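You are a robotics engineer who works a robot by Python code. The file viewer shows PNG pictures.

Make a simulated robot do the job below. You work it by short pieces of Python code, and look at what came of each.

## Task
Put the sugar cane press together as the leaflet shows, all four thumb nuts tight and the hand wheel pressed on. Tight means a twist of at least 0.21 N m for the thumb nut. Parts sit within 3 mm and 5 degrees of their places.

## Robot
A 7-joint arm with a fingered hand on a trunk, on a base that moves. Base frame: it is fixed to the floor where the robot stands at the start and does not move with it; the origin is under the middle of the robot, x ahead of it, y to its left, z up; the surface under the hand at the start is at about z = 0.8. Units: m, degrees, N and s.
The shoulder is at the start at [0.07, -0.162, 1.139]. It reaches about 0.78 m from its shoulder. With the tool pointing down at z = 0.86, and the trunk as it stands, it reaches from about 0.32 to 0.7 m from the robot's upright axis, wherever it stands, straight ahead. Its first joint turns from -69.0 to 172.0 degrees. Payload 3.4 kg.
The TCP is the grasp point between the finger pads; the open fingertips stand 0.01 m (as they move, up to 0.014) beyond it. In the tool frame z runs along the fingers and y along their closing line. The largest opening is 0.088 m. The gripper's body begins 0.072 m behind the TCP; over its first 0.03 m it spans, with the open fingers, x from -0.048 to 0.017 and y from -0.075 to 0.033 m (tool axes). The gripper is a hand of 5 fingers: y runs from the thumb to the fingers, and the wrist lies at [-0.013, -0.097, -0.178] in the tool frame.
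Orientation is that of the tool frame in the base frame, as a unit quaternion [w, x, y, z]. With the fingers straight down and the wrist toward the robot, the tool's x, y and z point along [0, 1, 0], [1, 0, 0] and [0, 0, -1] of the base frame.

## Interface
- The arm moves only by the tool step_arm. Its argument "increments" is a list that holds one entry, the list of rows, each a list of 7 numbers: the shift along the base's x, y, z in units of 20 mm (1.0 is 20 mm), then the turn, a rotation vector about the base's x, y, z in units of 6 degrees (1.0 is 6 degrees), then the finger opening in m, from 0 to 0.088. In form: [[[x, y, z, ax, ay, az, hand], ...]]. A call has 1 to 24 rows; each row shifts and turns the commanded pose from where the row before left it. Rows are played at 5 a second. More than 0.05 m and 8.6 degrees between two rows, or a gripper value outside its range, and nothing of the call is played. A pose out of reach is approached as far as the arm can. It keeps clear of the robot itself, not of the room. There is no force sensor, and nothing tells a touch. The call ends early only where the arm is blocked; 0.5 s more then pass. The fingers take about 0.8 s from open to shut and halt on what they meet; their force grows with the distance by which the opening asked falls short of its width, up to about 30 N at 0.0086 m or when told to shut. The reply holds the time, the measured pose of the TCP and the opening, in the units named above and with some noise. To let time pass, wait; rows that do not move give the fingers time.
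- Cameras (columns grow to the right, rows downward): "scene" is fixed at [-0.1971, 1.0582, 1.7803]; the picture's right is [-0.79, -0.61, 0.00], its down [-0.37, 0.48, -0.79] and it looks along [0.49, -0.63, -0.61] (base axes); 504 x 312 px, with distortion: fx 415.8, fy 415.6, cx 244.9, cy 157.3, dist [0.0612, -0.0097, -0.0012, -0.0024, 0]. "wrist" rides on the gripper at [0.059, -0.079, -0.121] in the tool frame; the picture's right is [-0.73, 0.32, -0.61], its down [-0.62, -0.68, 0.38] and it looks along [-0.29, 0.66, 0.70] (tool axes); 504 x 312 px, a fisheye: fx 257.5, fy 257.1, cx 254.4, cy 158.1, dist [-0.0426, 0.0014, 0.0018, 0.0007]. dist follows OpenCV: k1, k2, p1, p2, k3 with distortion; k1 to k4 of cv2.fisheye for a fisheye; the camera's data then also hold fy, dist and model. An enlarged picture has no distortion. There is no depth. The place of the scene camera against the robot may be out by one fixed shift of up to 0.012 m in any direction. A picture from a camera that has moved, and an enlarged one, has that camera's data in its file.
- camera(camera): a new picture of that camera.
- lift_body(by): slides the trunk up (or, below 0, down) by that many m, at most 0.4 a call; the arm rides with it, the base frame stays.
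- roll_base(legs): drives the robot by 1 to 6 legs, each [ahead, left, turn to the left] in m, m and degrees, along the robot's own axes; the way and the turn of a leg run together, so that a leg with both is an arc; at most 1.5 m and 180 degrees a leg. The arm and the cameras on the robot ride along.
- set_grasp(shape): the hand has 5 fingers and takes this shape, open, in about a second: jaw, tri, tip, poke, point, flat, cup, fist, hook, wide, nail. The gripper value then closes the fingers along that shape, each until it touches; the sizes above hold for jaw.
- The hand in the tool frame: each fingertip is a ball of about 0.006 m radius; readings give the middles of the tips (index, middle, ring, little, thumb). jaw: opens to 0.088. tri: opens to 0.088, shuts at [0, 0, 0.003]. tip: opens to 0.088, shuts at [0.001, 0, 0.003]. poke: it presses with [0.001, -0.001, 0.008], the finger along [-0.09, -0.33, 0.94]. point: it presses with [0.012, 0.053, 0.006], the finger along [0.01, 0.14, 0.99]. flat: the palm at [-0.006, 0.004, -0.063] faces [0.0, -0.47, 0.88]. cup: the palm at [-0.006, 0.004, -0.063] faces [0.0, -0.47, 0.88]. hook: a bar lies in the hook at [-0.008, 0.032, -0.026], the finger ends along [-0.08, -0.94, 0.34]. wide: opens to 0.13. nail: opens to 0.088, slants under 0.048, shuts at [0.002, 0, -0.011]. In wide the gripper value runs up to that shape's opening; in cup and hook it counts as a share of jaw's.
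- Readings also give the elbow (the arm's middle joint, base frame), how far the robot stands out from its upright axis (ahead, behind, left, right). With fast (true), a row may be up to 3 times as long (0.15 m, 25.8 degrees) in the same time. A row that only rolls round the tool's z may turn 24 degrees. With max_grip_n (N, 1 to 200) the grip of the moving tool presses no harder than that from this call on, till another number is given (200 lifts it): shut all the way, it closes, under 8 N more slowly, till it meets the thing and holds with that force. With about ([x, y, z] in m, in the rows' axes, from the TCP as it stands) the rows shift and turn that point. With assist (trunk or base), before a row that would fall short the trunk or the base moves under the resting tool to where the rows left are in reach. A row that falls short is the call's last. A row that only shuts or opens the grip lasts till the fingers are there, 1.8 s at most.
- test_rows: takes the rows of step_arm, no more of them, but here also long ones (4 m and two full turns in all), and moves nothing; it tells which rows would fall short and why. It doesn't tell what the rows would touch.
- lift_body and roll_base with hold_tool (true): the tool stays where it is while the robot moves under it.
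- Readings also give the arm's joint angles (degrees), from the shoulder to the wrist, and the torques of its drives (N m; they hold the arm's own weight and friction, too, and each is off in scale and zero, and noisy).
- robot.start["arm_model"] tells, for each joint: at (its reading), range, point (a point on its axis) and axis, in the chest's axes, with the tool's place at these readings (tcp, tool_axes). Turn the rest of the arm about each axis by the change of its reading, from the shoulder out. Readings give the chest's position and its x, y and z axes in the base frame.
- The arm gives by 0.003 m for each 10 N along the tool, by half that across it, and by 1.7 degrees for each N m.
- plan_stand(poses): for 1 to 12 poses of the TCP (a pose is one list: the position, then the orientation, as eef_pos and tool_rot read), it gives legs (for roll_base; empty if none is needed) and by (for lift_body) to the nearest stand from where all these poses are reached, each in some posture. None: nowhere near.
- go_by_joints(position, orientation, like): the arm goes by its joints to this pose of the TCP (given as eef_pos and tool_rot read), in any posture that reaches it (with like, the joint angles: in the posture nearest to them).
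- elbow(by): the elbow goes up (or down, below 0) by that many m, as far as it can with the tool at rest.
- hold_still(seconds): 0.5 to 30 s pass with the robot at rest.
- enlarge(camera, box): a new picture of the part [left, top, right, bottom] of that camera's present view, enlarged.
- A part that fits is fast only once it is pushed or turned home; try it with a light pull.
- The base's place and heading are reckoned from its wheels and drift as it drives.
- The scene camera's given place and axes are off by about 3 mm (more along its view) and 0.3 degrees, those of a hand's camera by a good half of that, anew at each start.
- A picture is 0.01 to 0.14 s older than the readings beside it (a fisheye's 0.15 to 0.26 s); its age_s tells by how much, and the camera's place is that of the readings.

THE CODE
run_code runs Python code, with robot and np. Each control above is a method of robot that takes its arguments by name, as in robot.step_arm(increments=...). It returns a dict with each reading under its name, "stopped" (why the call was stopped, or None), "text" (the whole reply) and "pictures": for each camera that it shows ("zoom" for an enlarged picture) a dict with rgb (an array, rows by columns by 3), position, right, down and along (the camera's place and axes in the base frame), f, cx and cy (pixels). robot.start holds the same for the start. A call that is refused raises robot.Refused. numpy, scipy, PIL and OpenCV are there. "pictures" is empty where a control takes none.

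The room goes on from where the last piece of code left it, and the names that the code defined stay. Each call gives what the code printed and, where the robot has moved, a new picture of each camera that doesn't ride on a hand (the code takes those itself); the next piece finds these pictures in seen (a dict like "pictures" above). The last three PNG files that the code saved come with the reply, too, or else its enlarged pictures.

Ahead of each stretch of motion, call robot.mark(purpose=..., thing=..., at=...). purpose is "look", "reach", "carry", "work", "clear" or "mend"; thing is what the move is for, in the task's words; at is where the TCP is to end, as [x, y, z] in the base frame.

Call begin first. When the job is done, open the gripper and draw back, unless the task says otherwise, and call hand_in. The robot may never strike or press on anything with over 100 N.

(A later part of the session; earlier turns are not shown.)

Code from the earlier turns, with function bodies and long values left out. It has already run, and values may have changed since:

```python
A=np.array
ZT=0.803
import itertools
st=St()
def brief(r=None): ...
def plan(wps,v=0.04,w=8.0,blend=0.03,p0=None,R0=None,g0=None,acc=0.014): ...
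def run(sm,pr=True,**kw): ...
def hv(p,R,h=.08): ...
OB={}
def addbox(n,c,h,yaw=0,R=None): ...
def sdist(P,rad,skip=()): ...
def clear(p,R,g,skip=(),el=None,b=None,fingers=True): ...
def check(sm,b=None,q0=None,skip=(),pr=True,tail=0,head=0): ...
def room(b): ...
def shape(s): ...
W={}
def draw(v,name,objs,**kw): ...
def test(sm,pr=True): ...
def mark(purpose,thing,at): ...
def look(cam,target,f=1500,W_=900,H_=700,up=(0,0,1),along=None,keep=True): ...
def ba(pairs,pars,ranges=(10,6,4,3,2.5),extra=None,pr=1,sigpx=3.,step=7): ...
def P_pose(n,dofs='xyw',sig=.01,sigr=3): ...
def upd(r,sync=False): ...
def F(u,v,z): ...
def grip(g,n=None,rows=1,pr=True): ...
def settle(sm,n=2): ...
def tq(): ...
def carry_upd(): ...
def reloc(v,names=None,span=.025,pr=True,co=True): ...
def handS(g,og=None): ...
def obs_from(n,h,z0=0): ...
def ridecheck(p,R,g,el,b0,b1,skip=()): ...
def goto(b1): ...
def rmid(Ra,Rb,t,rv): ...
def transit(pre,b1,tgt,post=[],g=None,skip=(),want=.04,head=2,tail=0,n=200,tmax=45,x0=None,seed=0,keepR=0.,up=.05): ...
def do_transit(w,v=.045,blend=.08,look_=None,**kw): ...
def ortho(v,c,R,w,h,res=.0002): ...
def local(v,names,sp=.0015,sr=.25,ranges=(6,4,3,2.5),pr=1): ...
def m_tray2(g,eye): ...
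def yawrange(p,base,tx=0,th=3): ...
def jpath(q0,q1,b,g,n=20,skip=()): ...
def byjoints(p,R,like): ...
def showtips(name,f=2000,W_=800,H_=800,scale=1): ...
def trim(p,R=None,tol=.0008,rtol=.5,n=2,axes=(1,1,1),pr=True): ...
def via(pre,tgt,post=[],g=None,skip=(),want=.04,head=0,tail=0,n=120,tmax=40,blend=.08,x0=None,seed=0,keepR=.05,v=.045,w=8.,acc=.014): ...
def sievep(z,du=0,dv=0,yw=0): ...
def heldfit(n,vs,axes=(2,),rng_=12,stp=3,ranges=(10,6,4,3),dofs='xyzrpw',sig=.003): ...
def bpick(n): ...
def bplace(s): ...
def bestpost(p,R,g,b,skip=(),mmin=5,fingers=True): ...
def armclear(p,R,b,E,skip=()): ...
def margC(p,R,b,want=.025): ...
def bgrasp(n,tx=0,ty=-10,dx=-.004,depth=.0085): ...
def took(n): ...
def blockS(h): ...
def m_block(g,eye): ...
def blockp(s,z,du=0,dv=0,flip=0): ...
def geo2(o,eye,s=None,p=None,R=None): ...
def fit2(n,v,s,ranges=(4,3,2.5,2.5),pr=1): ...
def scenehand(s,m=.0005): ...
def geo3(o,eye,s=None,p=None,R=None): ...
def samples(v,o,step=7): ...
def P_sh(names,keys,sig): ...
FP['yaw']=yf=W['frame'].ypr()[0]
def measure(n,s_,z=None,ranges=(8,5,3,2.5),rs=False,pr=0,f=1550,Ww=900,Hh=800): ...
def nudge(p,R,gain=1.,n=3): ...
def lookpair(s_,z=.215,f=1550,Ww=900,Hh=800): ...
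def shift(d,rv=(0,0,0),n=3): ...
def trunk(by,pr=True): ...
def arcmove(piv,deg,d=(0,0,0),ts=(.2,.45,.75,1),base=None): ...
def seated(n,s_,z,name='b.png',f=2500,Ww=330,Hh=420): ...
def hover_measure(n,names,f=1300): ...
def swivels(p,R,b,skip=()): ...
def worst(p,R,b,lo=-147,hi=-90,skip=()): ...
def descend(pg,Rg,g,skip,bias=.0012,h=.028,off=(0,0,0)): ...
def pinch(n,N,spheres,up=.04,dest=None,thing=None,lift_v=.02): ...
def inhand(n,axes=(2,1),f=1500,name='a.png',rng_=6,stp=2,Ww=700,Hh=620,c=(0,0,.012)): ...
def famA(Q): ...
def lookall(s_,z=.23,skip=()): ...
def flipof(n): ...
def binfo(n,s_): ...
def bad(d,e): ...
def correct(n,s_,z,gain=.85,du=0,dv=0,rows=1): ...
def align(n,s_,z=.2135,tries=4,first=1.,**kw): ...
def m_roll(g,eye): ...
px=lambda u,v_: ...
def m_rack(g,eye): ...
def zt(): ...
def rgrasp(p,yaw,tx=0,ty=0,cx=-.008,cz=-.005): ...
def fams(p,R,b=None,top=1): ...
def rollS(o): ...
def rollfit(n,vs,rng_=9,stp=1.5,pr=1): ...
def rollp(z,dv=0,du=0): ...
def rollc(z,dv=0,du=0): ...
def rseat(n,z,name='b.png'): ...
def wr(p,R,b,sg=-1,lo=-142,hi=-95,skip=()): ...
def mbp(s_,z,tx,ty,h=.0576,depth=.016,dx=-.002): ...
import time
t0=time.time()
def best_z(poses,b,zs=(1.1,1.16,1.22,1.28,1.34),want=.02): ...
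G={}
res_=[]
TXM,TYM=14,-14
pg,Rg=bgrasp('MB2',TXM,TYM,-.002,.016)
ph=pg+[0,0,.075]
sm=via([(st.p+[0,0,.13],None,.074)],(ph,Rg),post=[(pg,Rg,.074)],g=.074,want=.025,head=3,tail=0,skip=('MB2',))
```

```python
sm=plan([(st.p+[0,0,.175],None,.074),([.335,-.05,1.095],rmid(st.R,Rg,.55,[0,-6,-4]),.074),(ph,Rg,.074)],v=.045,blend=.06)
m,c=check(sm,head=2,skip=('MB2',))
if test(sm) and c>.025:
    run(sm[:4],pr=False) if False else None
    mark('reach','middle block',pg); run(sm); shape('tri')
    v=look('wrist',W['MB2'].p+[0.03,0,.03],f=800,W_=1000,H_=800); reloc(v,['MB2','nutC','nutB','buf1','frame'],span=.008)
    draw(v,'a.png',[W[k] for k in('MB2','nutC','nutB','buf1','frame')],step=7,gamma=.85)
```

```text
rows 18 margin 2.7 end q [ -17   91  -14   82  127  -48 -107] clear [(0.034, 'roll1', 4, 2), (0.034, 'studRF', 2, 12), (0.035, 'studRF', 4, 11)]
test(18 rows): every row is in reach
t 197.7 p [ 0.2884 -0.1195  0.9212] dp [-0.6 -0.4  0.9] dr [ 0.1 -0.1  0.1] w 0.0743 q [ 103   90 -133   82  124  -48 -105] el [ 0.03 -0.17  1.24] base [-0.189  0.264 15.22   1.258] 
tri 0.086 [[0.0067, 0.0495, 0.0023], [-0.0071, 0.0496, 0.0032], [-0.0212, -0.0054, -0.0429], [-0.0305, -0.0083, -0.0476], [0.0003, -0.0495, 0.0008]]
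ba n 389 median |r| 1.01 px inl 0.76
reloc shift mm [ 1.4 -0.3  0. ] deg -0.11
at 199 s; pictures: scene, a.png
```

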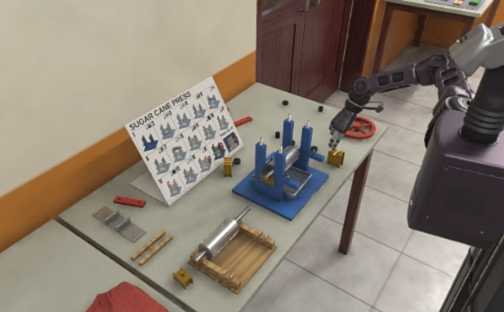

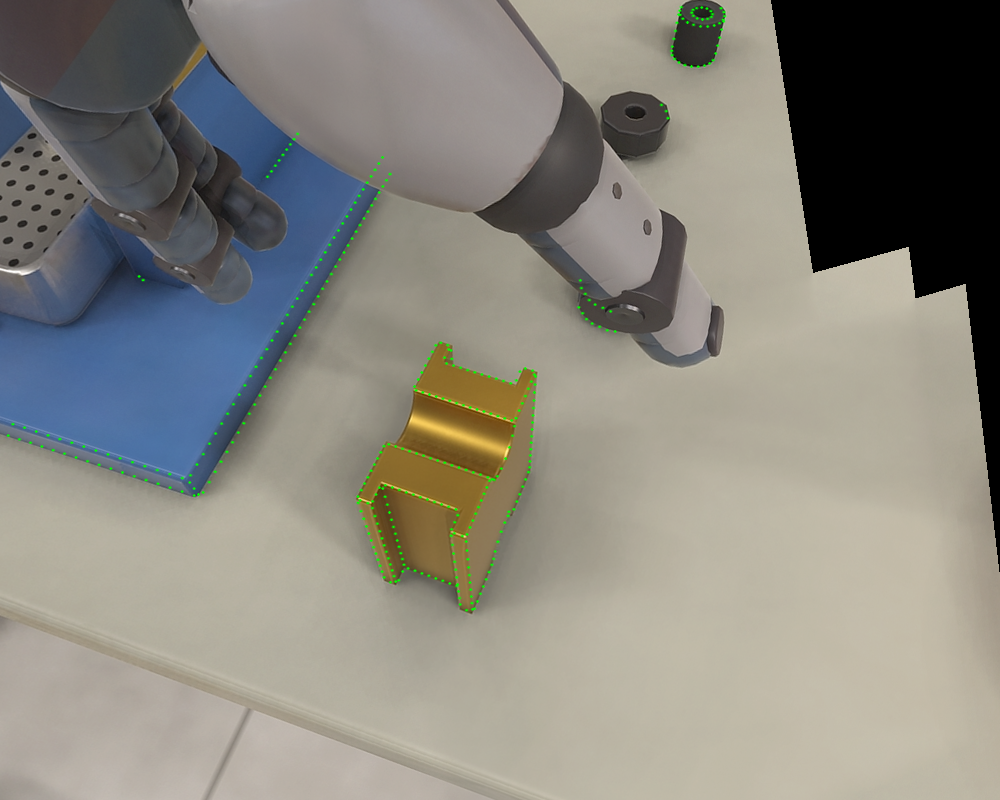

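```python
o=W['MB2']; ba([(v,o)],P_pose('MB2','xyw',.002,1.5),ranges=(4,3,2.5)); print(o)
pg,Rg=bgrasp('MB2',TXM,TYM,-.001,.017); print(clear(pg,Rg,.046),[round(sdist((pg+handS(.046)[[i],:3]@Rg.T),handS(.046)[[i],3])[0],3) for i in range(10,20)])
descend(pg,Rg,.046,('MB2',))
pinch('MB2',20,blockS(.0576),up=.03,dest=mbp(-1,.15,TXM,TYM)[0],thing='middle block')
upd(robot.hold_still(seconds=.5)); carry_upd(); inhand('MB2',f=1100,Ww=760,Hh=720,c=(0,0,.03)); draw(st.s,'b.png',[o],scale=2.5,step=5)
```

```text
ba n 212 median |r| 0.56 px inl 0.93
p=[ 0.2915 -0.1199  0.8013] ypr=[-0.1  0.   0. ]
(0.00684591933127541, 'MB2', 20) [0.037, 0.024, 0.008, 0.017, 0.028, 0.04, 0.027, 0.012, 0.021, 0.032]
rows 6 margin -1.6 end q None clear [(0.027, 'table', 4, 5), (0.034, 'table', 4, 4), (0.044, 'table', 4, 3)]
test(6 rows): every row is in reach
at grasp: err mm [-0.9 -1.1  0.1] q [  73.   79. -124.   70.  150.  -36. -127.] el [ 0.07 -0.14  1.23]
in hand [ 7.5823  9.0559 41.3017] [-166.   -13.5  176.5]
w 0.0237 [[-7.9, 18.7, 34.0], [6.9, 18.7, 37.5], [-3.9, -17.7, 45.3]]
turned (np.float64(0.0), np.float64(4.0))
ba n 585 median |r| 0.41 px inl 0.91
in hand [11.089   6.5613 42.4156] [-169.4  -19.4  177.8]
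p=[ 0.288  -0.1224  0.8303] ypr=[-2.75  5.25 -3.28] w 0.0231 [[-8.9, 19.2, 35.8], [5.3, 19.4, 40.9], [-3.7, -16.8, 44.9]]
at 204 s; pictures: scene, a.png, b.png
```

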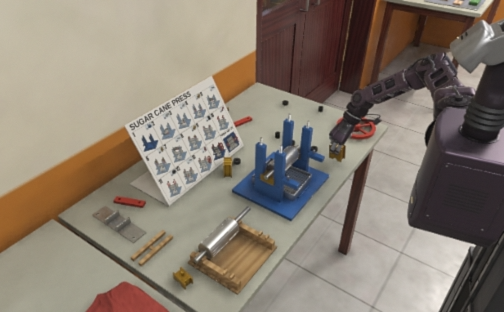

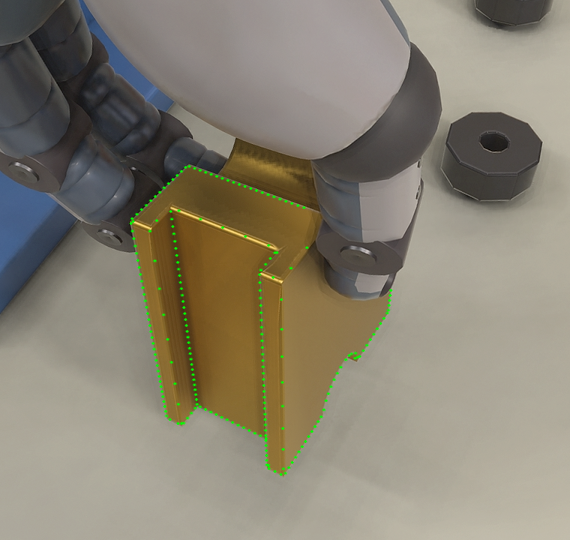

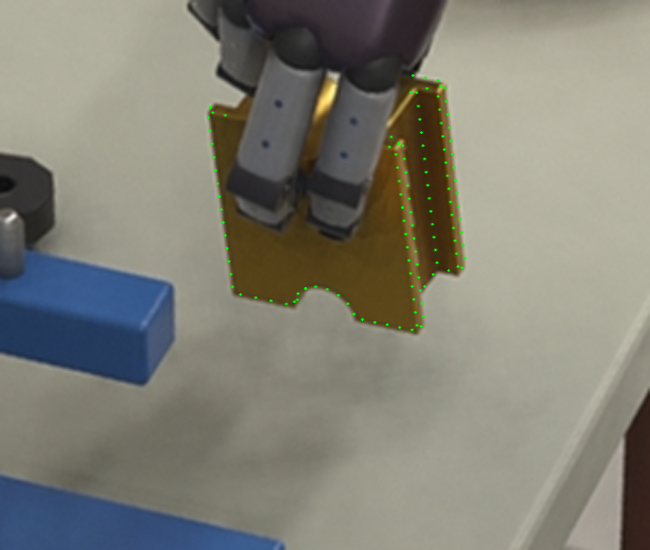

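```python
pt,Rt=blockp(-1,.243,flip=flipof('MB2'))
sm=plan([(st.p+[0,0,.05],None,0.),([.335,-.075,pt[2]+.02],Rt,0.),(pt+[0,0,.015],Rt,0.),(pt,Rt,0.)],v=.042,blend=.06,acc=.011)
m,c=check(sm,head=1,tail=3); print(A([p for p,_,_ in sm]).round(3)[::2].tolist())
if test(sm) and c>.015:
    run(settle(sm,3)); d,e=measure('MB2',-1,z=.24,ranges=(12,8,5,3,2.5),rs=True,f=1300)
    draw(st.v,'a.png',[W['MB2'],W['frame']],gamma=.8,step=8,scale=.8); draw(st.s,'b.png',[W['MB2']],scale=2.5,step=5,gamma=.8)
```

```text
rows 12 margin -2.0 end q None clear [(0.03, 'studRF', 48, 8), (0.054, 'studRF', 54, 7), (0.057, 'table', 66, 1)]
[[0.29, -0.119, 0.885], [0.293, -0.116, 0.936], [0.312, -0.098, 1.014], [0.333, -0.074, 1.087], [0.365, -0.017, 1.105], [0.383, 0.019, 1.096]]
test(12 rows): every row is in reach
t 207.2 p [0.3831 0.0183 1.0863] dp [ 0.1 -0.4 -2.1] dr [-0.1 -0.  -0.3] w 0.0228 q [ 93  78 -93  90 110 -64 -76] el [ 0.09 -0.14  1.28] base [-0.185  0.264 15.212  1.269] 
view nudge [-0.2 -1.8 -0.2  2.4 -0.3 -2.7] turned (np.float64(0.0), np.float64(3.0))
MB2 u,v,z [ -2.64  -0.64 240.92] ypr [ 1.97  2.57 -2.24] tips [[-6.4, 16.9, 36.6], [6.7, 17.7, 41.8], [-2.0, -18.1, 44.2]]
at 207 s; pictures: scene, a.png, b.png
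```

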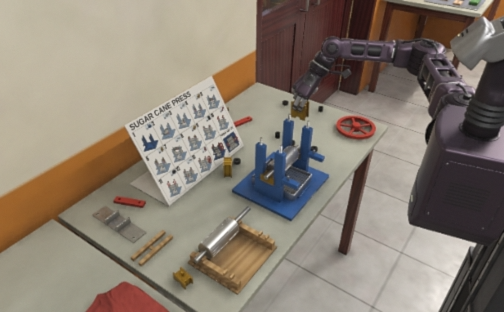

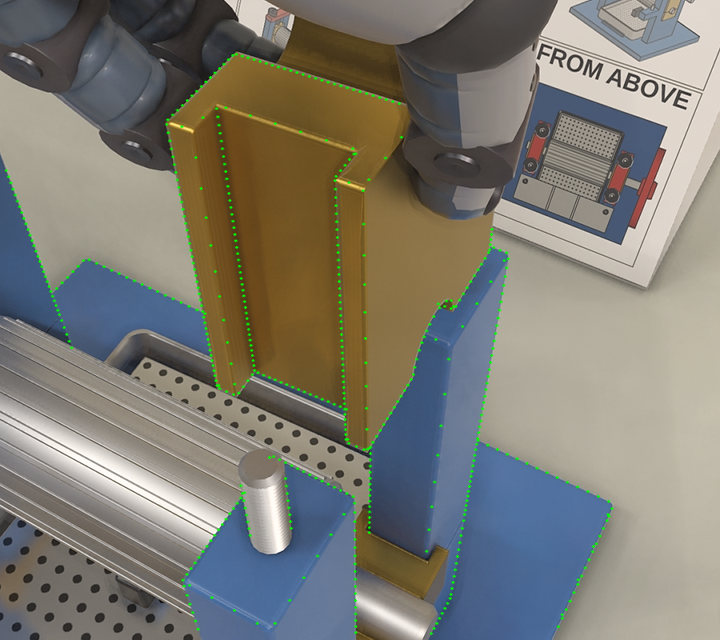

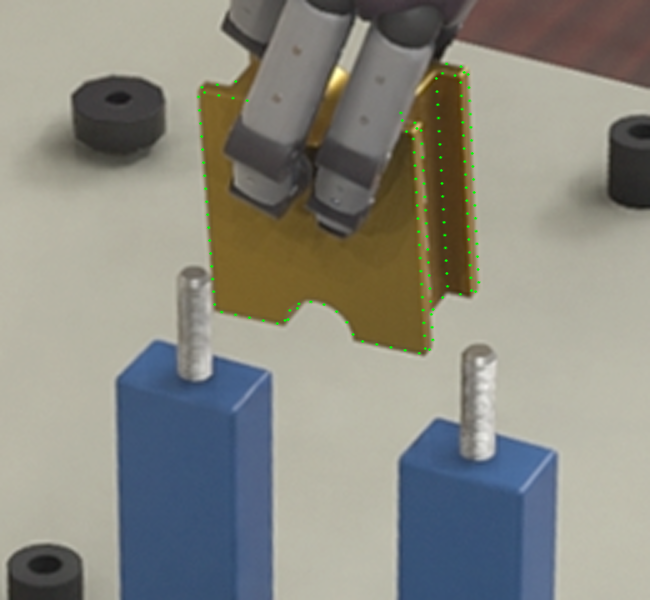

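```python
d,e=align('MB2',-1,z=.2135,tries=3,f=1300)
draw(st.v,'a.png',[W['MB2'],W['frame']],gamma=.8,step=8,scale=.8); draw(st.s,'b.png',[W['MB2']],scale=2.5,step=5,gamma=.8); print(bad(d,e))
```

```text
view nudge [-0.5 -0.9  0.3  1.1  1.  -2.5] MB2 u,v,z [ -1.06   0.9  213.09] ypr [-1.75  0.92  0.46] tips [[-7.0, 17.3, 37.4], [5.9, 18.7, 42.7], [-3.3, -18.0, 46.1]]
view nudge [-0.7 -0.5  0.   1.8  0.6 -3.1] MB2 u,v,z [ -0.63   0.22 213.67] ypr [-0.9   0.1  -0.03] tips [[-7.2, 17.5, 37.8], [5.6, 19.0, 43.1], [-3.4, -17.8, 46.4]]
view nudge [ 0.2  0.2  0.2  1.6  0.7 -3.5] MB2 u,v,z [  0.37  -0.3  213.96] ypr [-0.1   0.23  0.04] tips [[-8.3, 17.7, 37.1], [4.6, 19.1, 42.4], [-4.4, -17.6, 45.7]]
0.6238692053085342
at 211 s; pictures: scene, a.png, b.png
```

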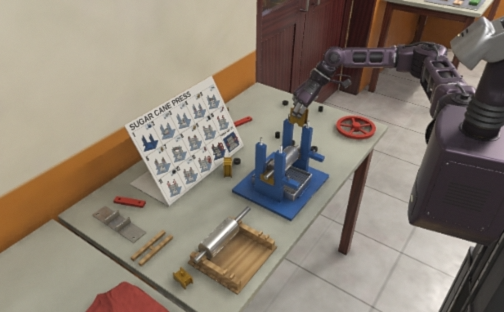

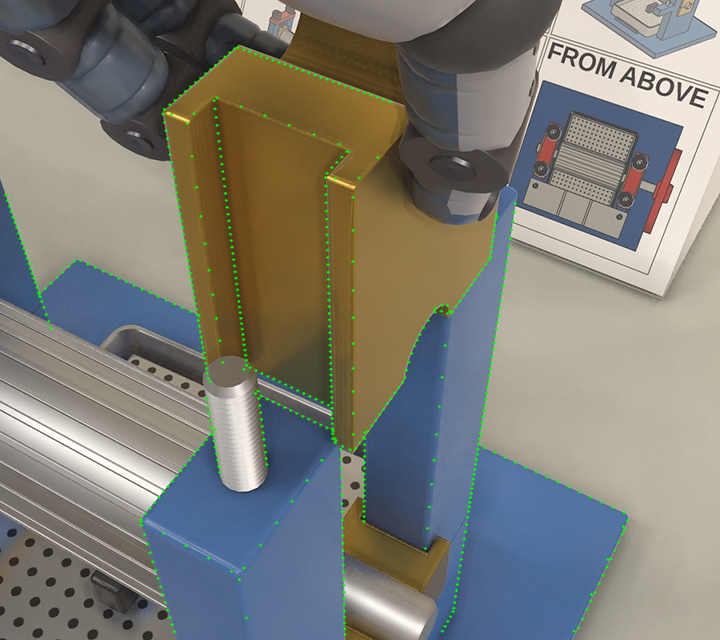

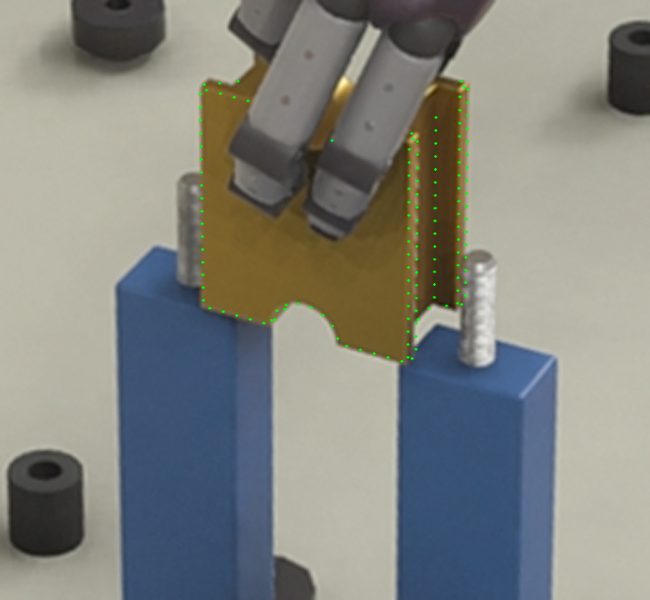

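```python
def sink(n,s_,steps,**kw):
    z=(W[n].p[2]-ZT)*1000
    for by in steps:
        trunk(-by,pr=False); upd(robot.hold_still(seconds=.5)); d,e=measure(n,s_,z=.21,ranges=(12,8,5,3,2.5),**kw)
        if abs(d[2]-(z-by*1000))>2.2 or abs(e[1])>2.6 or abs(e[2])>3.2 or (d[2]>208.5 and by<.01): print('STOP'); return False
        z=d[2]
    return True
ok=sink('MB2',-1,[.009,.022,.028],f=1300)
draw(st.v,'a.png',[W['MB2'],W['frame']],gamma=.8,step=8,scale=.8); draw(st.s,'b.png',[W['MB2']],scale=2.5,step=5,gamma=.8)
```

```text
view nudge [-1.   0.2 -0.6  2.5 -0.8 -3.5] MB2 u,v,z [  0.38  -0.13 205.38] ypr [-0.23  0.14  0.27] tips [[-7.0, 18.7, 37.4], [5.8, 20.2, 42.7], [-3.1, -16.5, 46.2]]
view nudge [-1.5 -0.  -0.3  1.3  0.4 -3.2] MB2 u,v,z [  0.07   0.38 183.11] ypr [-0.44  0.34  0.34] tips [[-7.0, 18.7, 38.0], [5.8, 20.3, 43.3], [-4.3, -16.1, 46.1]]
view nudge [-0.2 -0.7  0.3  0.8  1.2 -2. ] MB2 u,v,z [ -0.19  -0.3  155.16] ypr [-0.63  0.86 -0.05] tips [[-7.5, 17.4, 37.1], [4.5, 18.0, 42.5], [-4.8, -17.5, 45.1]]
at 215 s; pictures: scene, a.png, b.png
```

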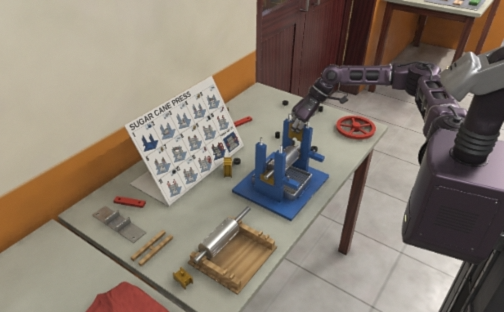

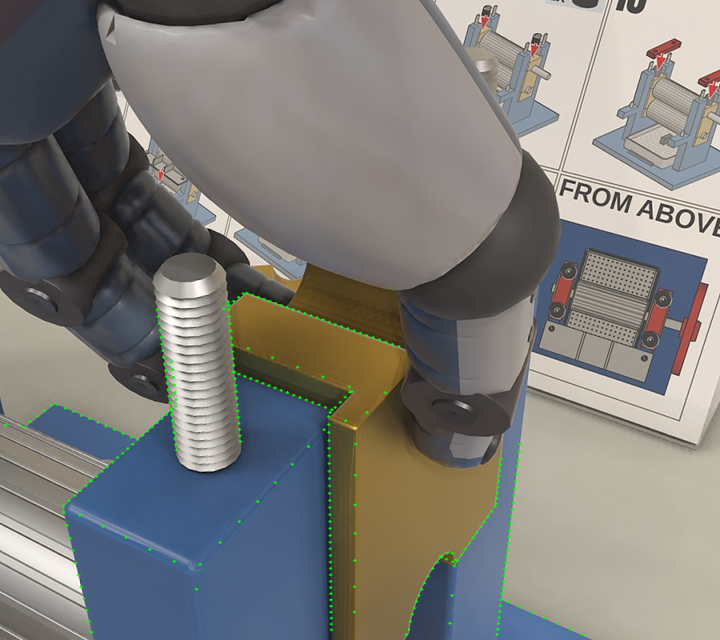

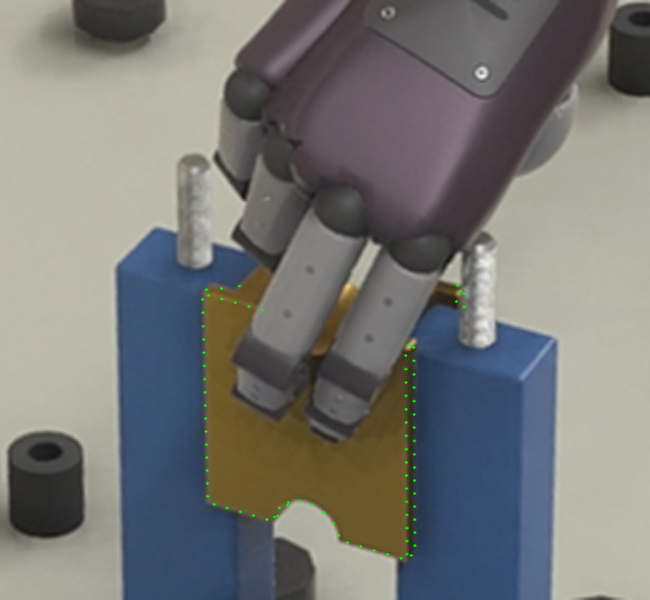

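```python
mark('clear','middle block',st.mp+[0,0,.08])
grip(.046,rows=2,pr=False); st.hn=None; st.held=np.zeros((0,4))
s=seated('MB2',-1,.1038); brief(); addbox('MB2',F(0,-.085,.133),[.026,.015,.029],yf)
```

```text
t 217.4 p [0.3841 0.0172 1.0008] dp [-0.3  0.2 -1.3] dr [0.1 0.2 0. ] w 0.0462 q [ 90  80 -96  90 113 -55 -82] el [ 0.08 -0.14  1.21] base [-0.187  0.265 15.112  1.21 ]
at 217 s; pictures: scene, b.png
```

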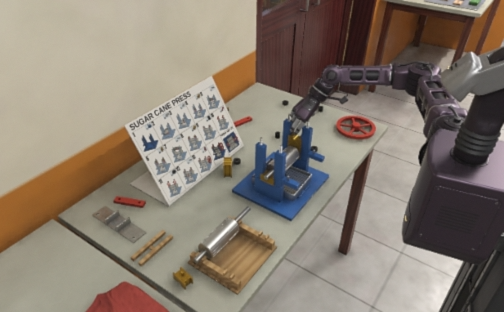

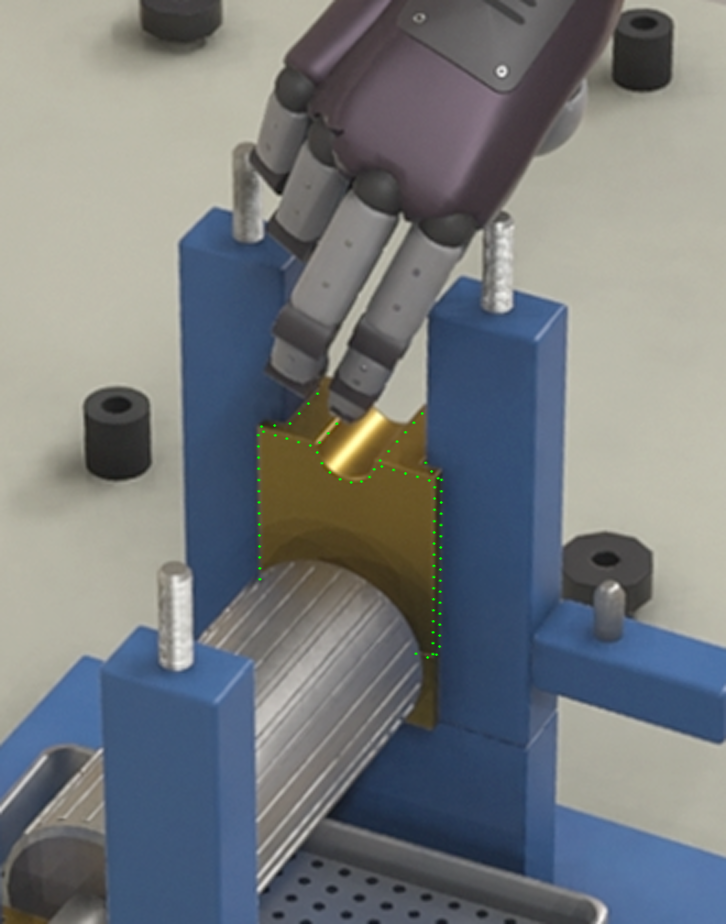

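```python
G['MB1']=hv(*bgrasp('MB1',18,-6,-.001,.017),.08); G['plL']=[mbp(1,z,15,-11) for z in(.213,.26)]
G['R2pl']=[rgrasp(F(0,0,z),yf,-2) for z in(.16,.275)]
def byz(poses,b,zs=(1.1,1.16,1.22,1.28,1.34),sg=-1): return [min(wr(p,R,b+(z,),sg)[0] for p,R in poses) for z in zs]
for b in itertools.product((-.13,-.105),(.26,.31),(10,18)):
    print(b,round(room(b+(1.16,)),3),*['%s%s'%(k,byz(G[k],b)) for k in('MB1','plL','R2','R2pl','TB1')],'c',wr(*G['MB1'][0],b+(1.16,))[1])
```

```text
(-0.13, 0.26, 10) 0.213 MB1[-1, -1, -1, -1, -1] plL[13, 19, 23, 26, 29] R2[15, 15, 16, 15, 5] R2pl[12, 14, 16, 17, 22] TB1[7, 3, -1, -1, -1] c -1
(-0.13, 0.26, 18) 0.213 MB1[9, 3, -1, -1, -1] plL[11, 13, 19, 23, 27] R2[15, 15, 15, 16, 16] R2pl[-1, 6, -1, 14, 17] TB1[20, 17, 8, -1, -1] c 0.019
(-0.13, 0.31, 10) 0.182 MB1[-1, -1, -1, -1, -1] plL[10, 16, 19, 23, 28] R2[17, 15, 16, 15, 16] R2pl[8, 12, 15, 20, 23] TB1[19, 17, 12, -1, -1] c -1
(-0.13, 0.31, 18) 0.182 MB1[9, 3, -1, -1, -1] plL[6, 10, 16, 21, 25] R2[14, 13, 14, 13, 16] R2pl[-1, -1, -1, -1, -1] TB1[31, 29, 24, 11, -1] c 0.012
(-0.105, 0.26, 10) 0.194 MB1[12, 6, -1, -1, -1] plL[14, 19, 22, 26, 29] R2[14, 13, 13, 13, 7] R2pl[11, 13, 12, 13, 16] TB1[9, 7, -1, -1, -1] c 0.025
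(-0.105, 0.26, 18) 0.194 MB1[20, 18, 8, -1, -1] plL[10, 15, 20, 24, 26] R2[15, 14, 13, 14, 14] R2pl[-1, -1, 7, 9, 12] TB1[21, 19, 14, -1, -1] c 0.036
(-0.105, 0.31, 10) 0.162 MB1[13, 7, -1, -1, -1] plL[11, 14, 19, 24, 27] R2[15, 14, 15, 15, 15] R2pl[7, 11, 13, 15, 18] TB1[20, 19, 14, 6, -1] c 0.02
(-0.105, 0.31, 18) 0.162 MB1[20, 18, 8, -1, -1] plL[5, 10, 12, 18, 26] R2[12, 12, 12, 13, 12] R2pl[-1, -1, -1, -1, -1] TB1[31, 29, 25, 17, -1] c 0.029
at 217 s; pictures: none, as the robot has not moved
```

```python
for b in((-.085,.27,11),(-.075,.29,9),(-.09,.27,14)):
    print(b,*['%s%s'%(k,byz(G[k],b)) for k in('MB1','plL','R2','R2pl','TB1')],'c',[wr(*G['MB1'][0],b+(z,))[1] for z in(1.16,1.2)], [byz([rgrasp(F(0,0,z),yf,tx) for z in(.16,.275)],b) for tx in(-15,8)])
b1=(-.078,.28,12,1.17); pg,Rg=bgrasp('MB1',18,-6,-.001,.017); ph=pg+[0,0,.085]; swivels(pg,Rg,b1)
```

```text
(-0.085, 0.27, 11) MB1[21, 20, 10, -1, -1] plL[15, 17, 22, 25, 25] R2[13, 14, 13, 14, 11] R2pl[6, 7, 8, 8, 11] TB1[14, 12, 8, -1, -1] c [0.03, 0.036] [[-1, 1, -1, 1, 6], [-1, 9, 12, 14, 17]]
(-0.075, 0.29, 9) MB1[22, 23, 13, -1, -1] plL[14, 17, 22, 23, 24] R2[13, 14, 12, 13, 12] R2pl[-1, 7, 7, 7, 11] TB1[16, 14, 10, 3, -1] c [0.031, 0.036] [[-1, 1, -1, 1, 6], [7, 10, 13, 14, 16]]
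(-0.09, 0.27, 14) MB1[21, 21, 12, -1, -1] plL[12, 16, 21, 24, 24] R2[15, 14, 13, 13, 13] R2pl[-1, 6, 7, 7, 11] TB1[18, 16, 12, 2, -1] c [0.029, 0.036] [[-1, -1, -1, -1, 6], [-1, 6, 9, 14, 17]]
  el [0.302 0.046 1.072] c 0.008 m 14 [ 66  33 -67  55  66 -67  -8]
  el [0.3   0.05  1.062] c 0.006 m 11 [ 64  32 -60  55  61 -69  -9]
  el [0.297 0.054 1.052] c 0.008 m 9 [ 61  31 -54  55  56 -72 -11]
  el [0.295 0.06  1.043] c 0.011 m 6 [ 59  29 -47  55  52 -74 -13]
  el [0.292 0.067 1.034] c 0.016 m 4 [ 57  27 -41  55  47 -76 -15]
  el [0.29  0.074 1.026] c 0.018 m 2 [ 55  25 -35  55  42 -79 -17]
  el [0.288 0.083 1.019] c 0.014 m 0 [ 54  23 -28  55  37 -81 -19]
  el [0.328 0.08  1.18 ] c 0.044 m 3 [  96   26 -143   55  127  -35  -12]
  el [0.326 0.072 1.172] c 0.044 m 9 [  95   28 -137   55  120  -37   -9]
  el [0.324 0.064 1.164] c 0.044 m 16 [  92   30 -131   55  113  -40   -7]
  el [0.322 0.058 1.155] c 0.043 m 22 [  90   31 -124   55  107  -43   -6]
  el [0.32  0.053 1.146] c 0.043 m 24 [  87   33 -117   55  101  -46   -5]
  el [0.318 0.048 1.136] c 0.042 m 24 [  85   34 -110   55   95  -49   -4]
  el [0.315 0.045 1.125] c 0.040 m 24 [  82   35 -103   55   90  -52   -4]
  el [0.313 0.043 1.115] c 0.032 m 24 [ 79  35 -96  55  85 -55  -4]
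  el [0.31  0.042 1.104] c 0.024 m 23 [ 75  35 -89  55  80 -58  -5]
  el [0.308 0.042 1.093] c 0.017 m 20 [ 72  35 -82  55  75 -61  -6]
  el [0.305 0.044 1.082] c 0.011 m 17 [ 69  34 -74  55  70 -64  -7]
at 217 s; pictures: none, as the robot has not moved
```

```python
b1=(-.07,.28,11,1.19); ph=pg+[0,0,.10]
wA,b1,wB=transit([(st.p+[0,0,.075],None,.046)],b1,(ph,Rg),post=[(pg,Rg,.046)],g=.046,skip=('MB1',),want=.035,head=2,up=.0)
print([(w[0].round(3)) for w in wA+wB])
```

```text
score 3.6 A [0.39 0.06 1.09] B [0.58 0.14 0.98]
rows 8 11 margin 18.2 after drive [0.5  0.03 1.07] clear [(0.036, 'studRF', 4), (0.049, 'studRB', 20), (0.061, 'studRB', 20)] room 0.155 end q [  85   32 -116   56   98  -44   -3]
test(19 rows): every row is in reach
[array([0.384, 0.017, 1.077]), array([0.395, 0.057, 1.089]), array([0.58 , 0.141, 0.983]), array([0.573, 0.173, 0.945])]
at 217 s; pictures: scene
```

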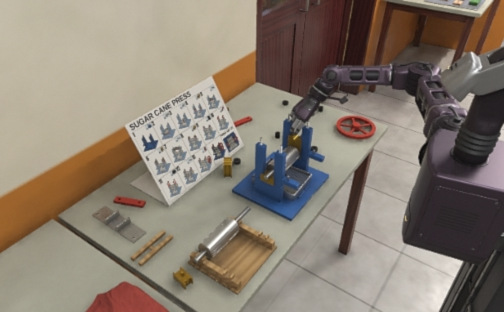

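```python
b1=b1[:3]+(st.base[3],); mark('reach','middle block',pg)
run(plan(wA,blend=.08),pr=False); goto(b1); sm=plan(wB,blend=.08); m,c=check(sm,skip=('MB1',))
if test(sm) and c>.035:
    run(settle(sm,3))
    v=look('wrist',W['MB1'].p+[0.0,0,.03],f=700,W_=1000,H_=800); reloc(v,['MB1','nutD','frame','BAR1','FT','BAR2','buf1'],span=.015)
    draw(v,'a.png',[W[k] for k in('MB1','nutD','frame','BAR1','FT','BAR2','buf1')],step=7,gamma=.85)
```

```text
t 221.1 p [0.4985 0.0289 1.0868] dp [0. 0. 0.] dr [0. 0. 0.] w 0.0462 q [103  71 -93  92  98 -70 -35] el [ 0.21 -0.12  1.24] base [-0.068  0.28  10.512  1.21 ] 
rows 9 margin 25.3 end q [  95   35 -117   64   99  -52    0] clear [(0.067, 'studLB', 37, 8), (0.067, 'studLB', 37, 7), (0.07, 'studLB', 37, 6)]
test(9 rows): every row is in reach
t 223.5 p [0.5727 0.1722 0.9441] dp [-0.8 -0.4 -0.6] dr [-0.4  0.1  0. ] w 0.0462 q [ 86  37 -99  65  85 -60   1] el [0.32 0.02 1.19] base [-0.068  0.28  10.512  1.216] 
ba n 272 median |r| 0.50 px inl 0.87
reloc shift mm [-3.   4.1  0. ] deg 0.3
at 224 s; pictures: scene, a.png
```

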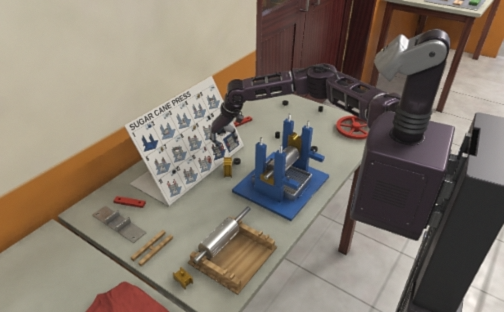

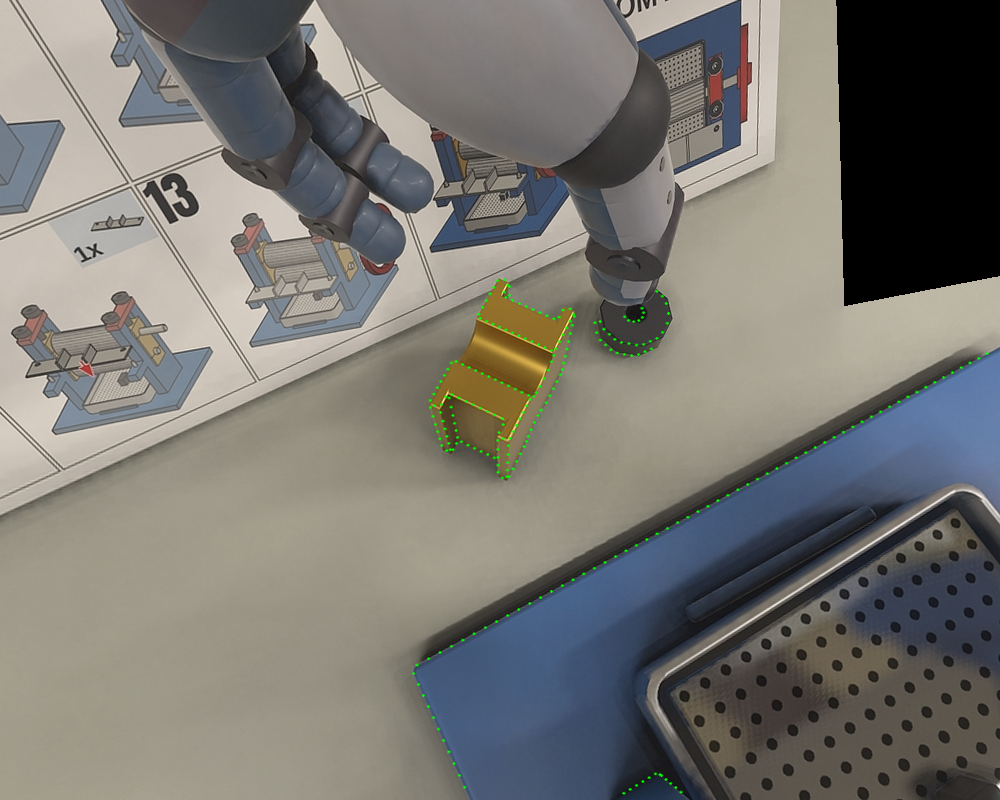

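```python
o=W['MB1']; ba([(v,o)],P_pose('MB1','xyw',.002,1.5),ranges=(4,3,2.5)); print(o)
pg,Rg=bgrasp('MB1',18,-8,-.0005,.017); swivels(pg,Rg,st.base); print(clear(pg,Rg,.046,('MB1','table')))
```

```text
ba n 148 median |r| 0.19 px inl 0.89
p=[0.5732 0.1712 0.8013] ypr=[-51.34   0.     0.  ]
  el [0.299 0.056 1.091] c 0.025 m 18 [ 61  30 -65  52  59 -62  -9]
  el [0.296 0.06  1.082] c 0.023 m 16 [ 59  29 -58  52  55 -65 -10]
  el [0.292 0.065 1.074] c 0.022 m 14 [ 56  27 -52  52  50 -67 -12]
  el [0.289 0.07  1.065] c 0.019 m 12 [ 54  26 -45  52  46 -69 -14]
  el [0.286 0.077 1.058] c 0.016 m 10 [ 52  24 -39  52  41 -71 -17]
  el [0.284 0.084 1.051] c 0.013 m 8 [ 51  22 -33  52  37 -73 -19]
  el [0.281 0.092 1.045] c 0.011 m 6 [ 50  20 -27  52  32 -74 -21]
  el [0.279 0.101 1.04 ] c 0.008 m 5 [ 49  17 -21  52  28 -76 -24]
  el [0.277 0.11  1.035] c 0.004 m 3 [ 48  15 -16  52  23 -77 -27]
  el [0.276 0.12  1.032] c -0.001 m 2 [ 47  13 -10  52  18 -78 -29]
  el [0.274 0.13  1.03 ] c -0.006 m 2 [ 47  10  -4  52  14 -79 -32]
  el [0.273 0.14  1.028] c -0.011 m 1 [ 47   8   1  52   9 -79 -35]
  el [0.273 0.151 1.028] c -0.016 m 1 [ 47   6   7  52   4 -80 -38]
  el [0.333 0.092 1.197] c 0.042 m 1 [  91   22 -145   52  126  -30  -11]
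  el [0.331 0.084 1.191] c 0.042 m 7 [  89   24 -139   52  118  -32   -8]
  el [0.329 0.077 1.184] c 0.042 m 13 [  87   26 -133   52  111  -35   -6]
  el [0.327 0.07  1.176] c 0.041 m 20 [  85   28 -127   52  105  -37   -4]
  el [0.324 0.064 1.168] c 0.040 m 21 [  83   29 -120   52   99  -40   -3]
  el [0.322 0.06  1.159] c 0.039 m 21 [  80   30 -113   52   93  -43   -3]
  el [0.319 0.056 1.149] c 0.038 m 21 [  78   31 -107   52   88  -46   -3]
  el [0.316 0.053 1.14 ] c 0.037 m 21 [  75   31 -100   52   83  -49   -3]
  el [0.312 0.052 1.13 ] c 0.035 m 21 [ 72  32 -93  52  78 -52  -4]
  el [0.309 0.051 1.12 ] c 0.033 m 21 [ 69  32 -86  52  73 -54  -5]
  el [0.306 0.052 1.111] c 0.031 m 21 [ 66  31 -79  52  69 -57  -6]
  el [0.302 0.053 1.101] c 0.029 m 21 [ 64  31 -72  52  64 -60  -7]
(0.024138293337475948, 'leaflet', 7)
at 224 s; pictures: none, as the robot has not moved
```

```python
descend(pg,Rg,.046,('MB1',))
pinch('MB1',20,blockS(.0576),up=.035,dest=mbp(1,.155,15,-12)[0],thing='middle block')
upd(robot.hold_still(seconds=.5)); carry_upd(); inhand('MB1',f=1100,Ww=760,Hh=720,c=(0,0,.03)); draw(st.s,'b.png',[o],scale=2.5,step=5)
```

```text
rows 7 margin 21.7 end q [  78   31 -107   53   88  -46   -3] clear [(0.025, 'leaflet', 7, 6), (0.028, 'leaflet', 7, 5), (0.033, 'postLB', 37, 4)]
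test(7 rows): every row is in reach
at grasp: err mm [-1.1  1.4  2.3] q [ 76.  33. -99.  57.  81. -51.  -0.] el [0.31 0.04 1.14]
in hand [ 3.7623 13.5219 43.7032] [-162.    -7.6  177.5]
w 0.0294 [[-8.3, 19.3, 35.8], [6.0, 19.9, 38.5], [-2.8, -16.3, 48.7]]
turned (np.float64(-4.0), np.float64(0.0))
ba n 541 median |r| 0.56 px inl 0.82
in hand [ 6.1016 10.4845 45.5356] [-169.1  -10.3  178.1]
p=[0.5669 0.1686 0.835 ] ypr=[-52.67   2.35  -7.2 ] w 0.0256 [[-8.9, 18.0, 38.9], [6.4, 18.1, 41.7], [-2.2, -17.1, 47.7]]
at 229 s; pictures: scene, a.png, b.png
```

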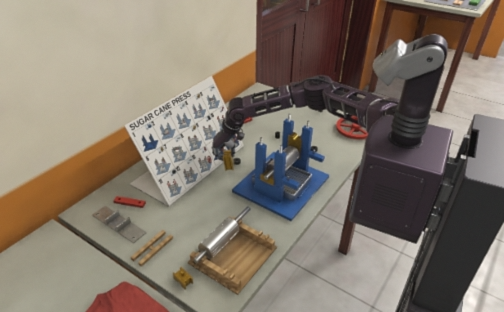

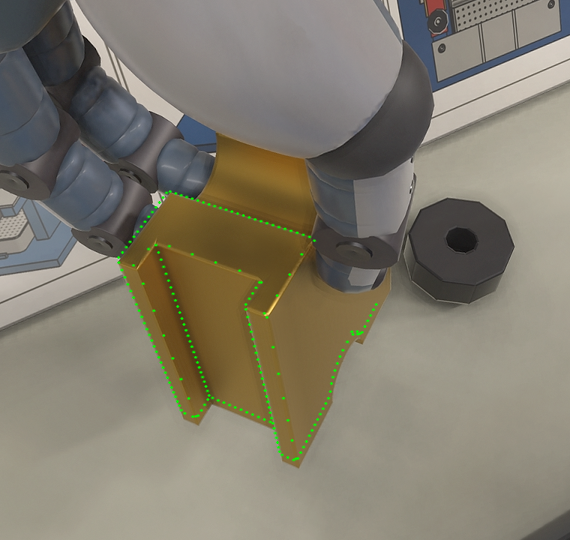

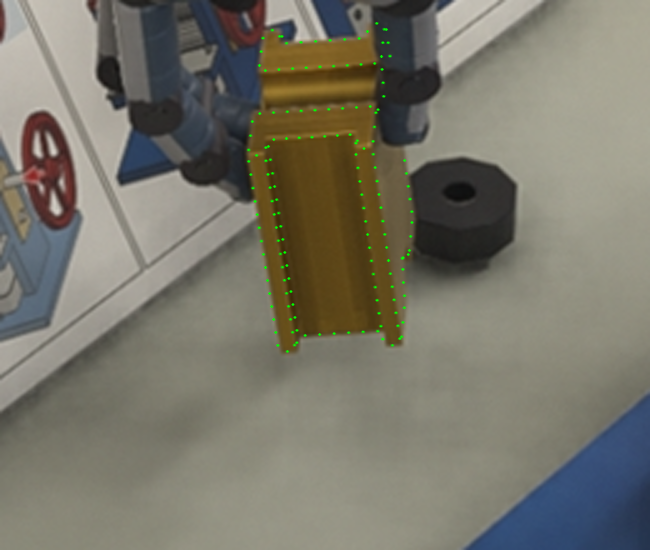

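```python
pt,Rt=blockp(1,.245,flip=flipof('MB1'))
sm=plan([(st.p+[-.005,0,.08],None,0.),([.50,.18,pt[2]+.02],rmid(st.R,Rt,.6,[0,0,0]),0.),(pt+[0,0,.015],Rt,0.),(pt,Rt,0.)],v=.04,blend=.06,acc=.01,w=7)
m,c=check(sm,head=1,tail=3); print(A([p for p,_,_ in sm]).round(3)[::2].tolist())
if test(sm) and c>.015:
    run(settle(sm,3)); d,e=measure('MB1',1,z=.24,ranges=(12,8,5,3,2.5),rs=True,f=1300)
    draw(st.v,'a.png',[W['MB1'],W['frame']],gamma=.8,step=8,scale=.8); draw(st.s,'b.png',[W['MB1']],scale=2.5,step=5,gamma=.8)
```

```text
rows 14 margin 20.1 end q [ 132   62 -125  120  114  -56  -35] clear [(0.025, 'studLB', 54, 10), (0.028, 'studLB', 42, 9), (0.041, 'studLB', 39, 8)]
[[0.573, 0.173, 0.89], [0.57, 0.173, 0.936], [0.55, 0.175, 1.002], [0.522, 0.178, 1.065], [0.478, 0.181, 1.106], [0.41, 0.184, 1.11], [0.377, 0.186, 1.1]]
test(14 rows): every row is in reach
t 232.8 p [0.3746 0.186  1.0951] dp [-2.7  0.1  1.7] dr [-0.1  0.1 -0. ] w 0.0254 q [108  66 -95 120 106 -68 -30] el [ 0.22 -0.1   1.26] base [-0.07   0.281 10.814  1.209] 
view nudge [-0.5 -0.1 -1.1  0.3  2.5 -1.6] turned (np.float64(3.0), np.float64(1.5))
MB1 u,v,z [ -5.04  -3.37 246.95] ypr [-0.43  2.69 -3.38] tips [[-7.8, 19.2, 40.0], [6.6, 19.3, 43.0], [-1.5, -17.4, 46.8]]
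at 233 s; pictures: scene, a.png, b.png
```

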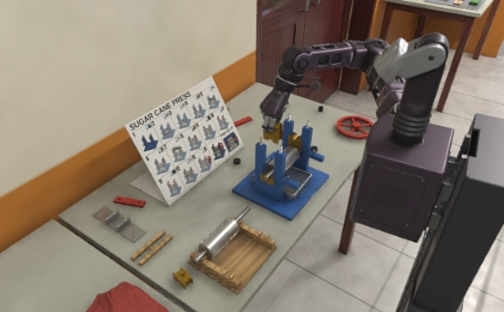

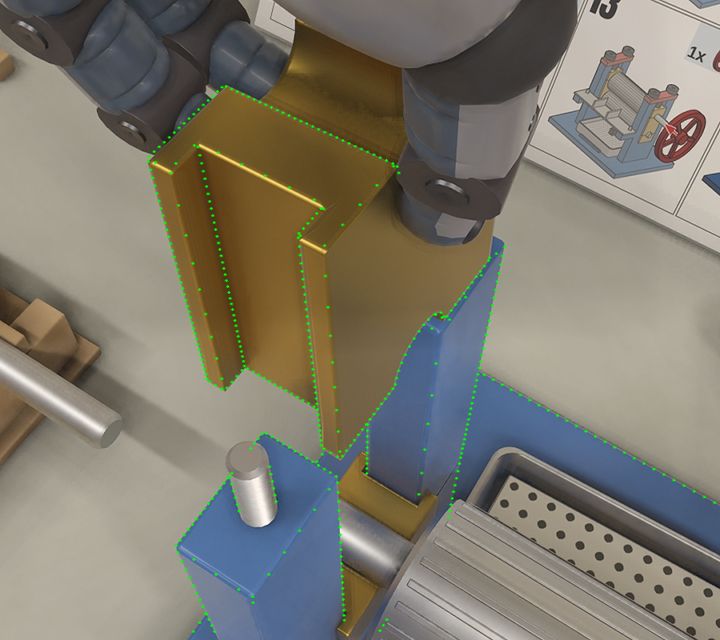

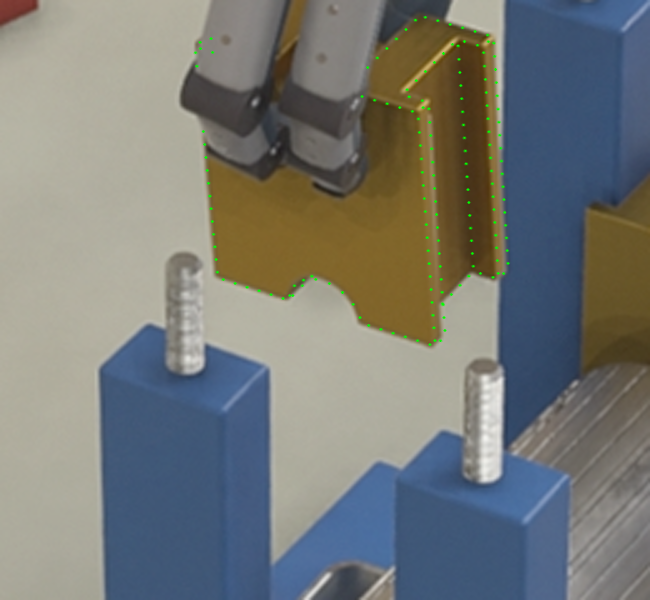

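```python
d,e=align('MB1',1,z=.2135,tries=4,f=1300,rs=True)
draw(st.v,'a.png',[W['MB1'],W['frame']],gamma=.8,step=8,scale=.8); draw(st.s,'b.png',[W['MB1']],scale=2.5,step=5,gamma=.8); print(bad(d,e))
```

```text
view nudge [-0.7  0.2 -0.5 -1.2 -0.2 -1.2] turned (np.float64(3.0), np.float64(0.0))
MB1 u,v,z [  0.08  -0.69 211.94] ypr [ 0.27  1.16 -0.52] tips [[-8.6, 19.5, 40.5], [5.0, 18.7, 44.3], [-2.0, -16.9, 48.1]]
view nudge [-1.4  0.4 -0.4  1.3  2.5 -0.8] turned (np.float64(0.0), np.float64(0.0))
MB1 u,v,z [  0.8   -0.36 213.8 ] ypr [-0.23  0.41  0.27] tips [[-8.1, 19.6, 40.5], [5.4, 18.8, 44.3], [-1.6, -16.7, 48.4]]
view nudge [-1.1 -0.   0.1 -1.   1.1 -1.5] turned (np.float64(0.0), np.float64(0.0))
MB1 u,v,z [ -0.01   0.31 213.69] ypr [ 0.19 -0.09  0.15] tips [[-8.4, 19.3, 40.8], [5.2, 18.5, 44.6], [-1.7, -17.0, 48.5]]
0.6504370697775721
at 236 s; pictures: scene, a.png, b.png
```

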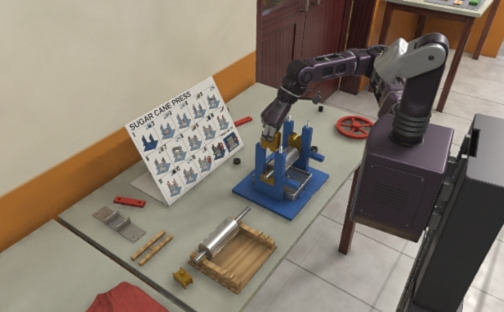

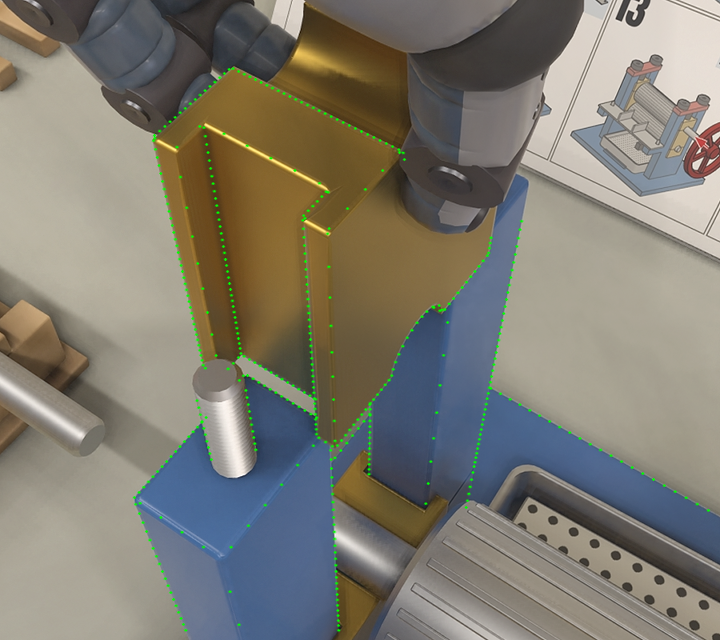

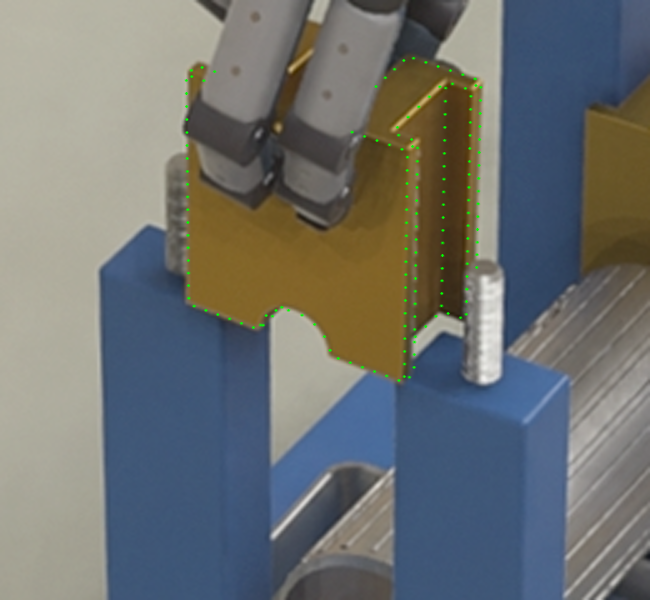

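```python
print(clear(st.mp-[0,0,.057],st.mR,.0254,el=st.el-[0,0,.057],b=st.base,skip=()),sdist(st.mp-[0,0,.057]+handS(.0254)[:,:3]@st.mR.T,handS(.0254)[:,3],('postLB','postLF')))
ok=sink('MB1',1,[.009,.022,.026],f=1300)
draw(st.v,'a.png',[W['MB1'],W['frame']],gamma=.8,step=8,scale=.8)
if ok:
    mark('clear','middle block',st.mp+[0,0,.08])
    grip(.046,rows=2,pr=False); st.hn=None; st.held=np.zeros((0,4))
    s=seated('MB1',1,.1038); brief(); addbox('MB1',F(0,.085,.133),[.026,.015,.029],yf)
```

```text
(-0.001913987222584933, 'postLB', 63) (0.007816402256100589, 'studLB', 17)
view nudge [-0.1 -0.1 -0.7 -1.8  2.1 -0.7] MB1 u,v,z [ -0.31   0.44 204.21] ypr [-0.09  0.   -0.  ] tips [[-8.6, 19.5, 39.0], [5.0, 18.8, 42.8], [-1.8, -16.8, 46.6]]
view nudge [-1.1 -0.1  1.1  0.3  2.7 -2.9] MB1 u,v,z [ -0.33   0.02 182.65] ypr [-0.08  0.08  0.15] tips [[-8.6, 18.8, 41.1], [4.9, 18.0, 44.9], [-1.9, -17.5, 48.8]]
view nudge [-0.3 -0.  -1.  -1.9  1.  -0.4] MB1 u,v,z [ -0.55   0.67 156.58] ypr [-0.33  0.54  0.34] tips [[-8.3, 20.1, 39.2], [5.2, 19.5, 43.2], [-2.2, -16.1, 47.2]]
t 242.9 p [0.3763 0.1887 1.0059] dp [-2.1  1.6  1.8] dr [ 0.1 -0.2  0.1] w 0.045 q [104  69 -98 124  99 -59 -31] el [ 0.21 -0.11  1.18] base [-0.07   0.282 10.814  1.152]
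at 243 s; pictures: scene, a.png, b.png
```

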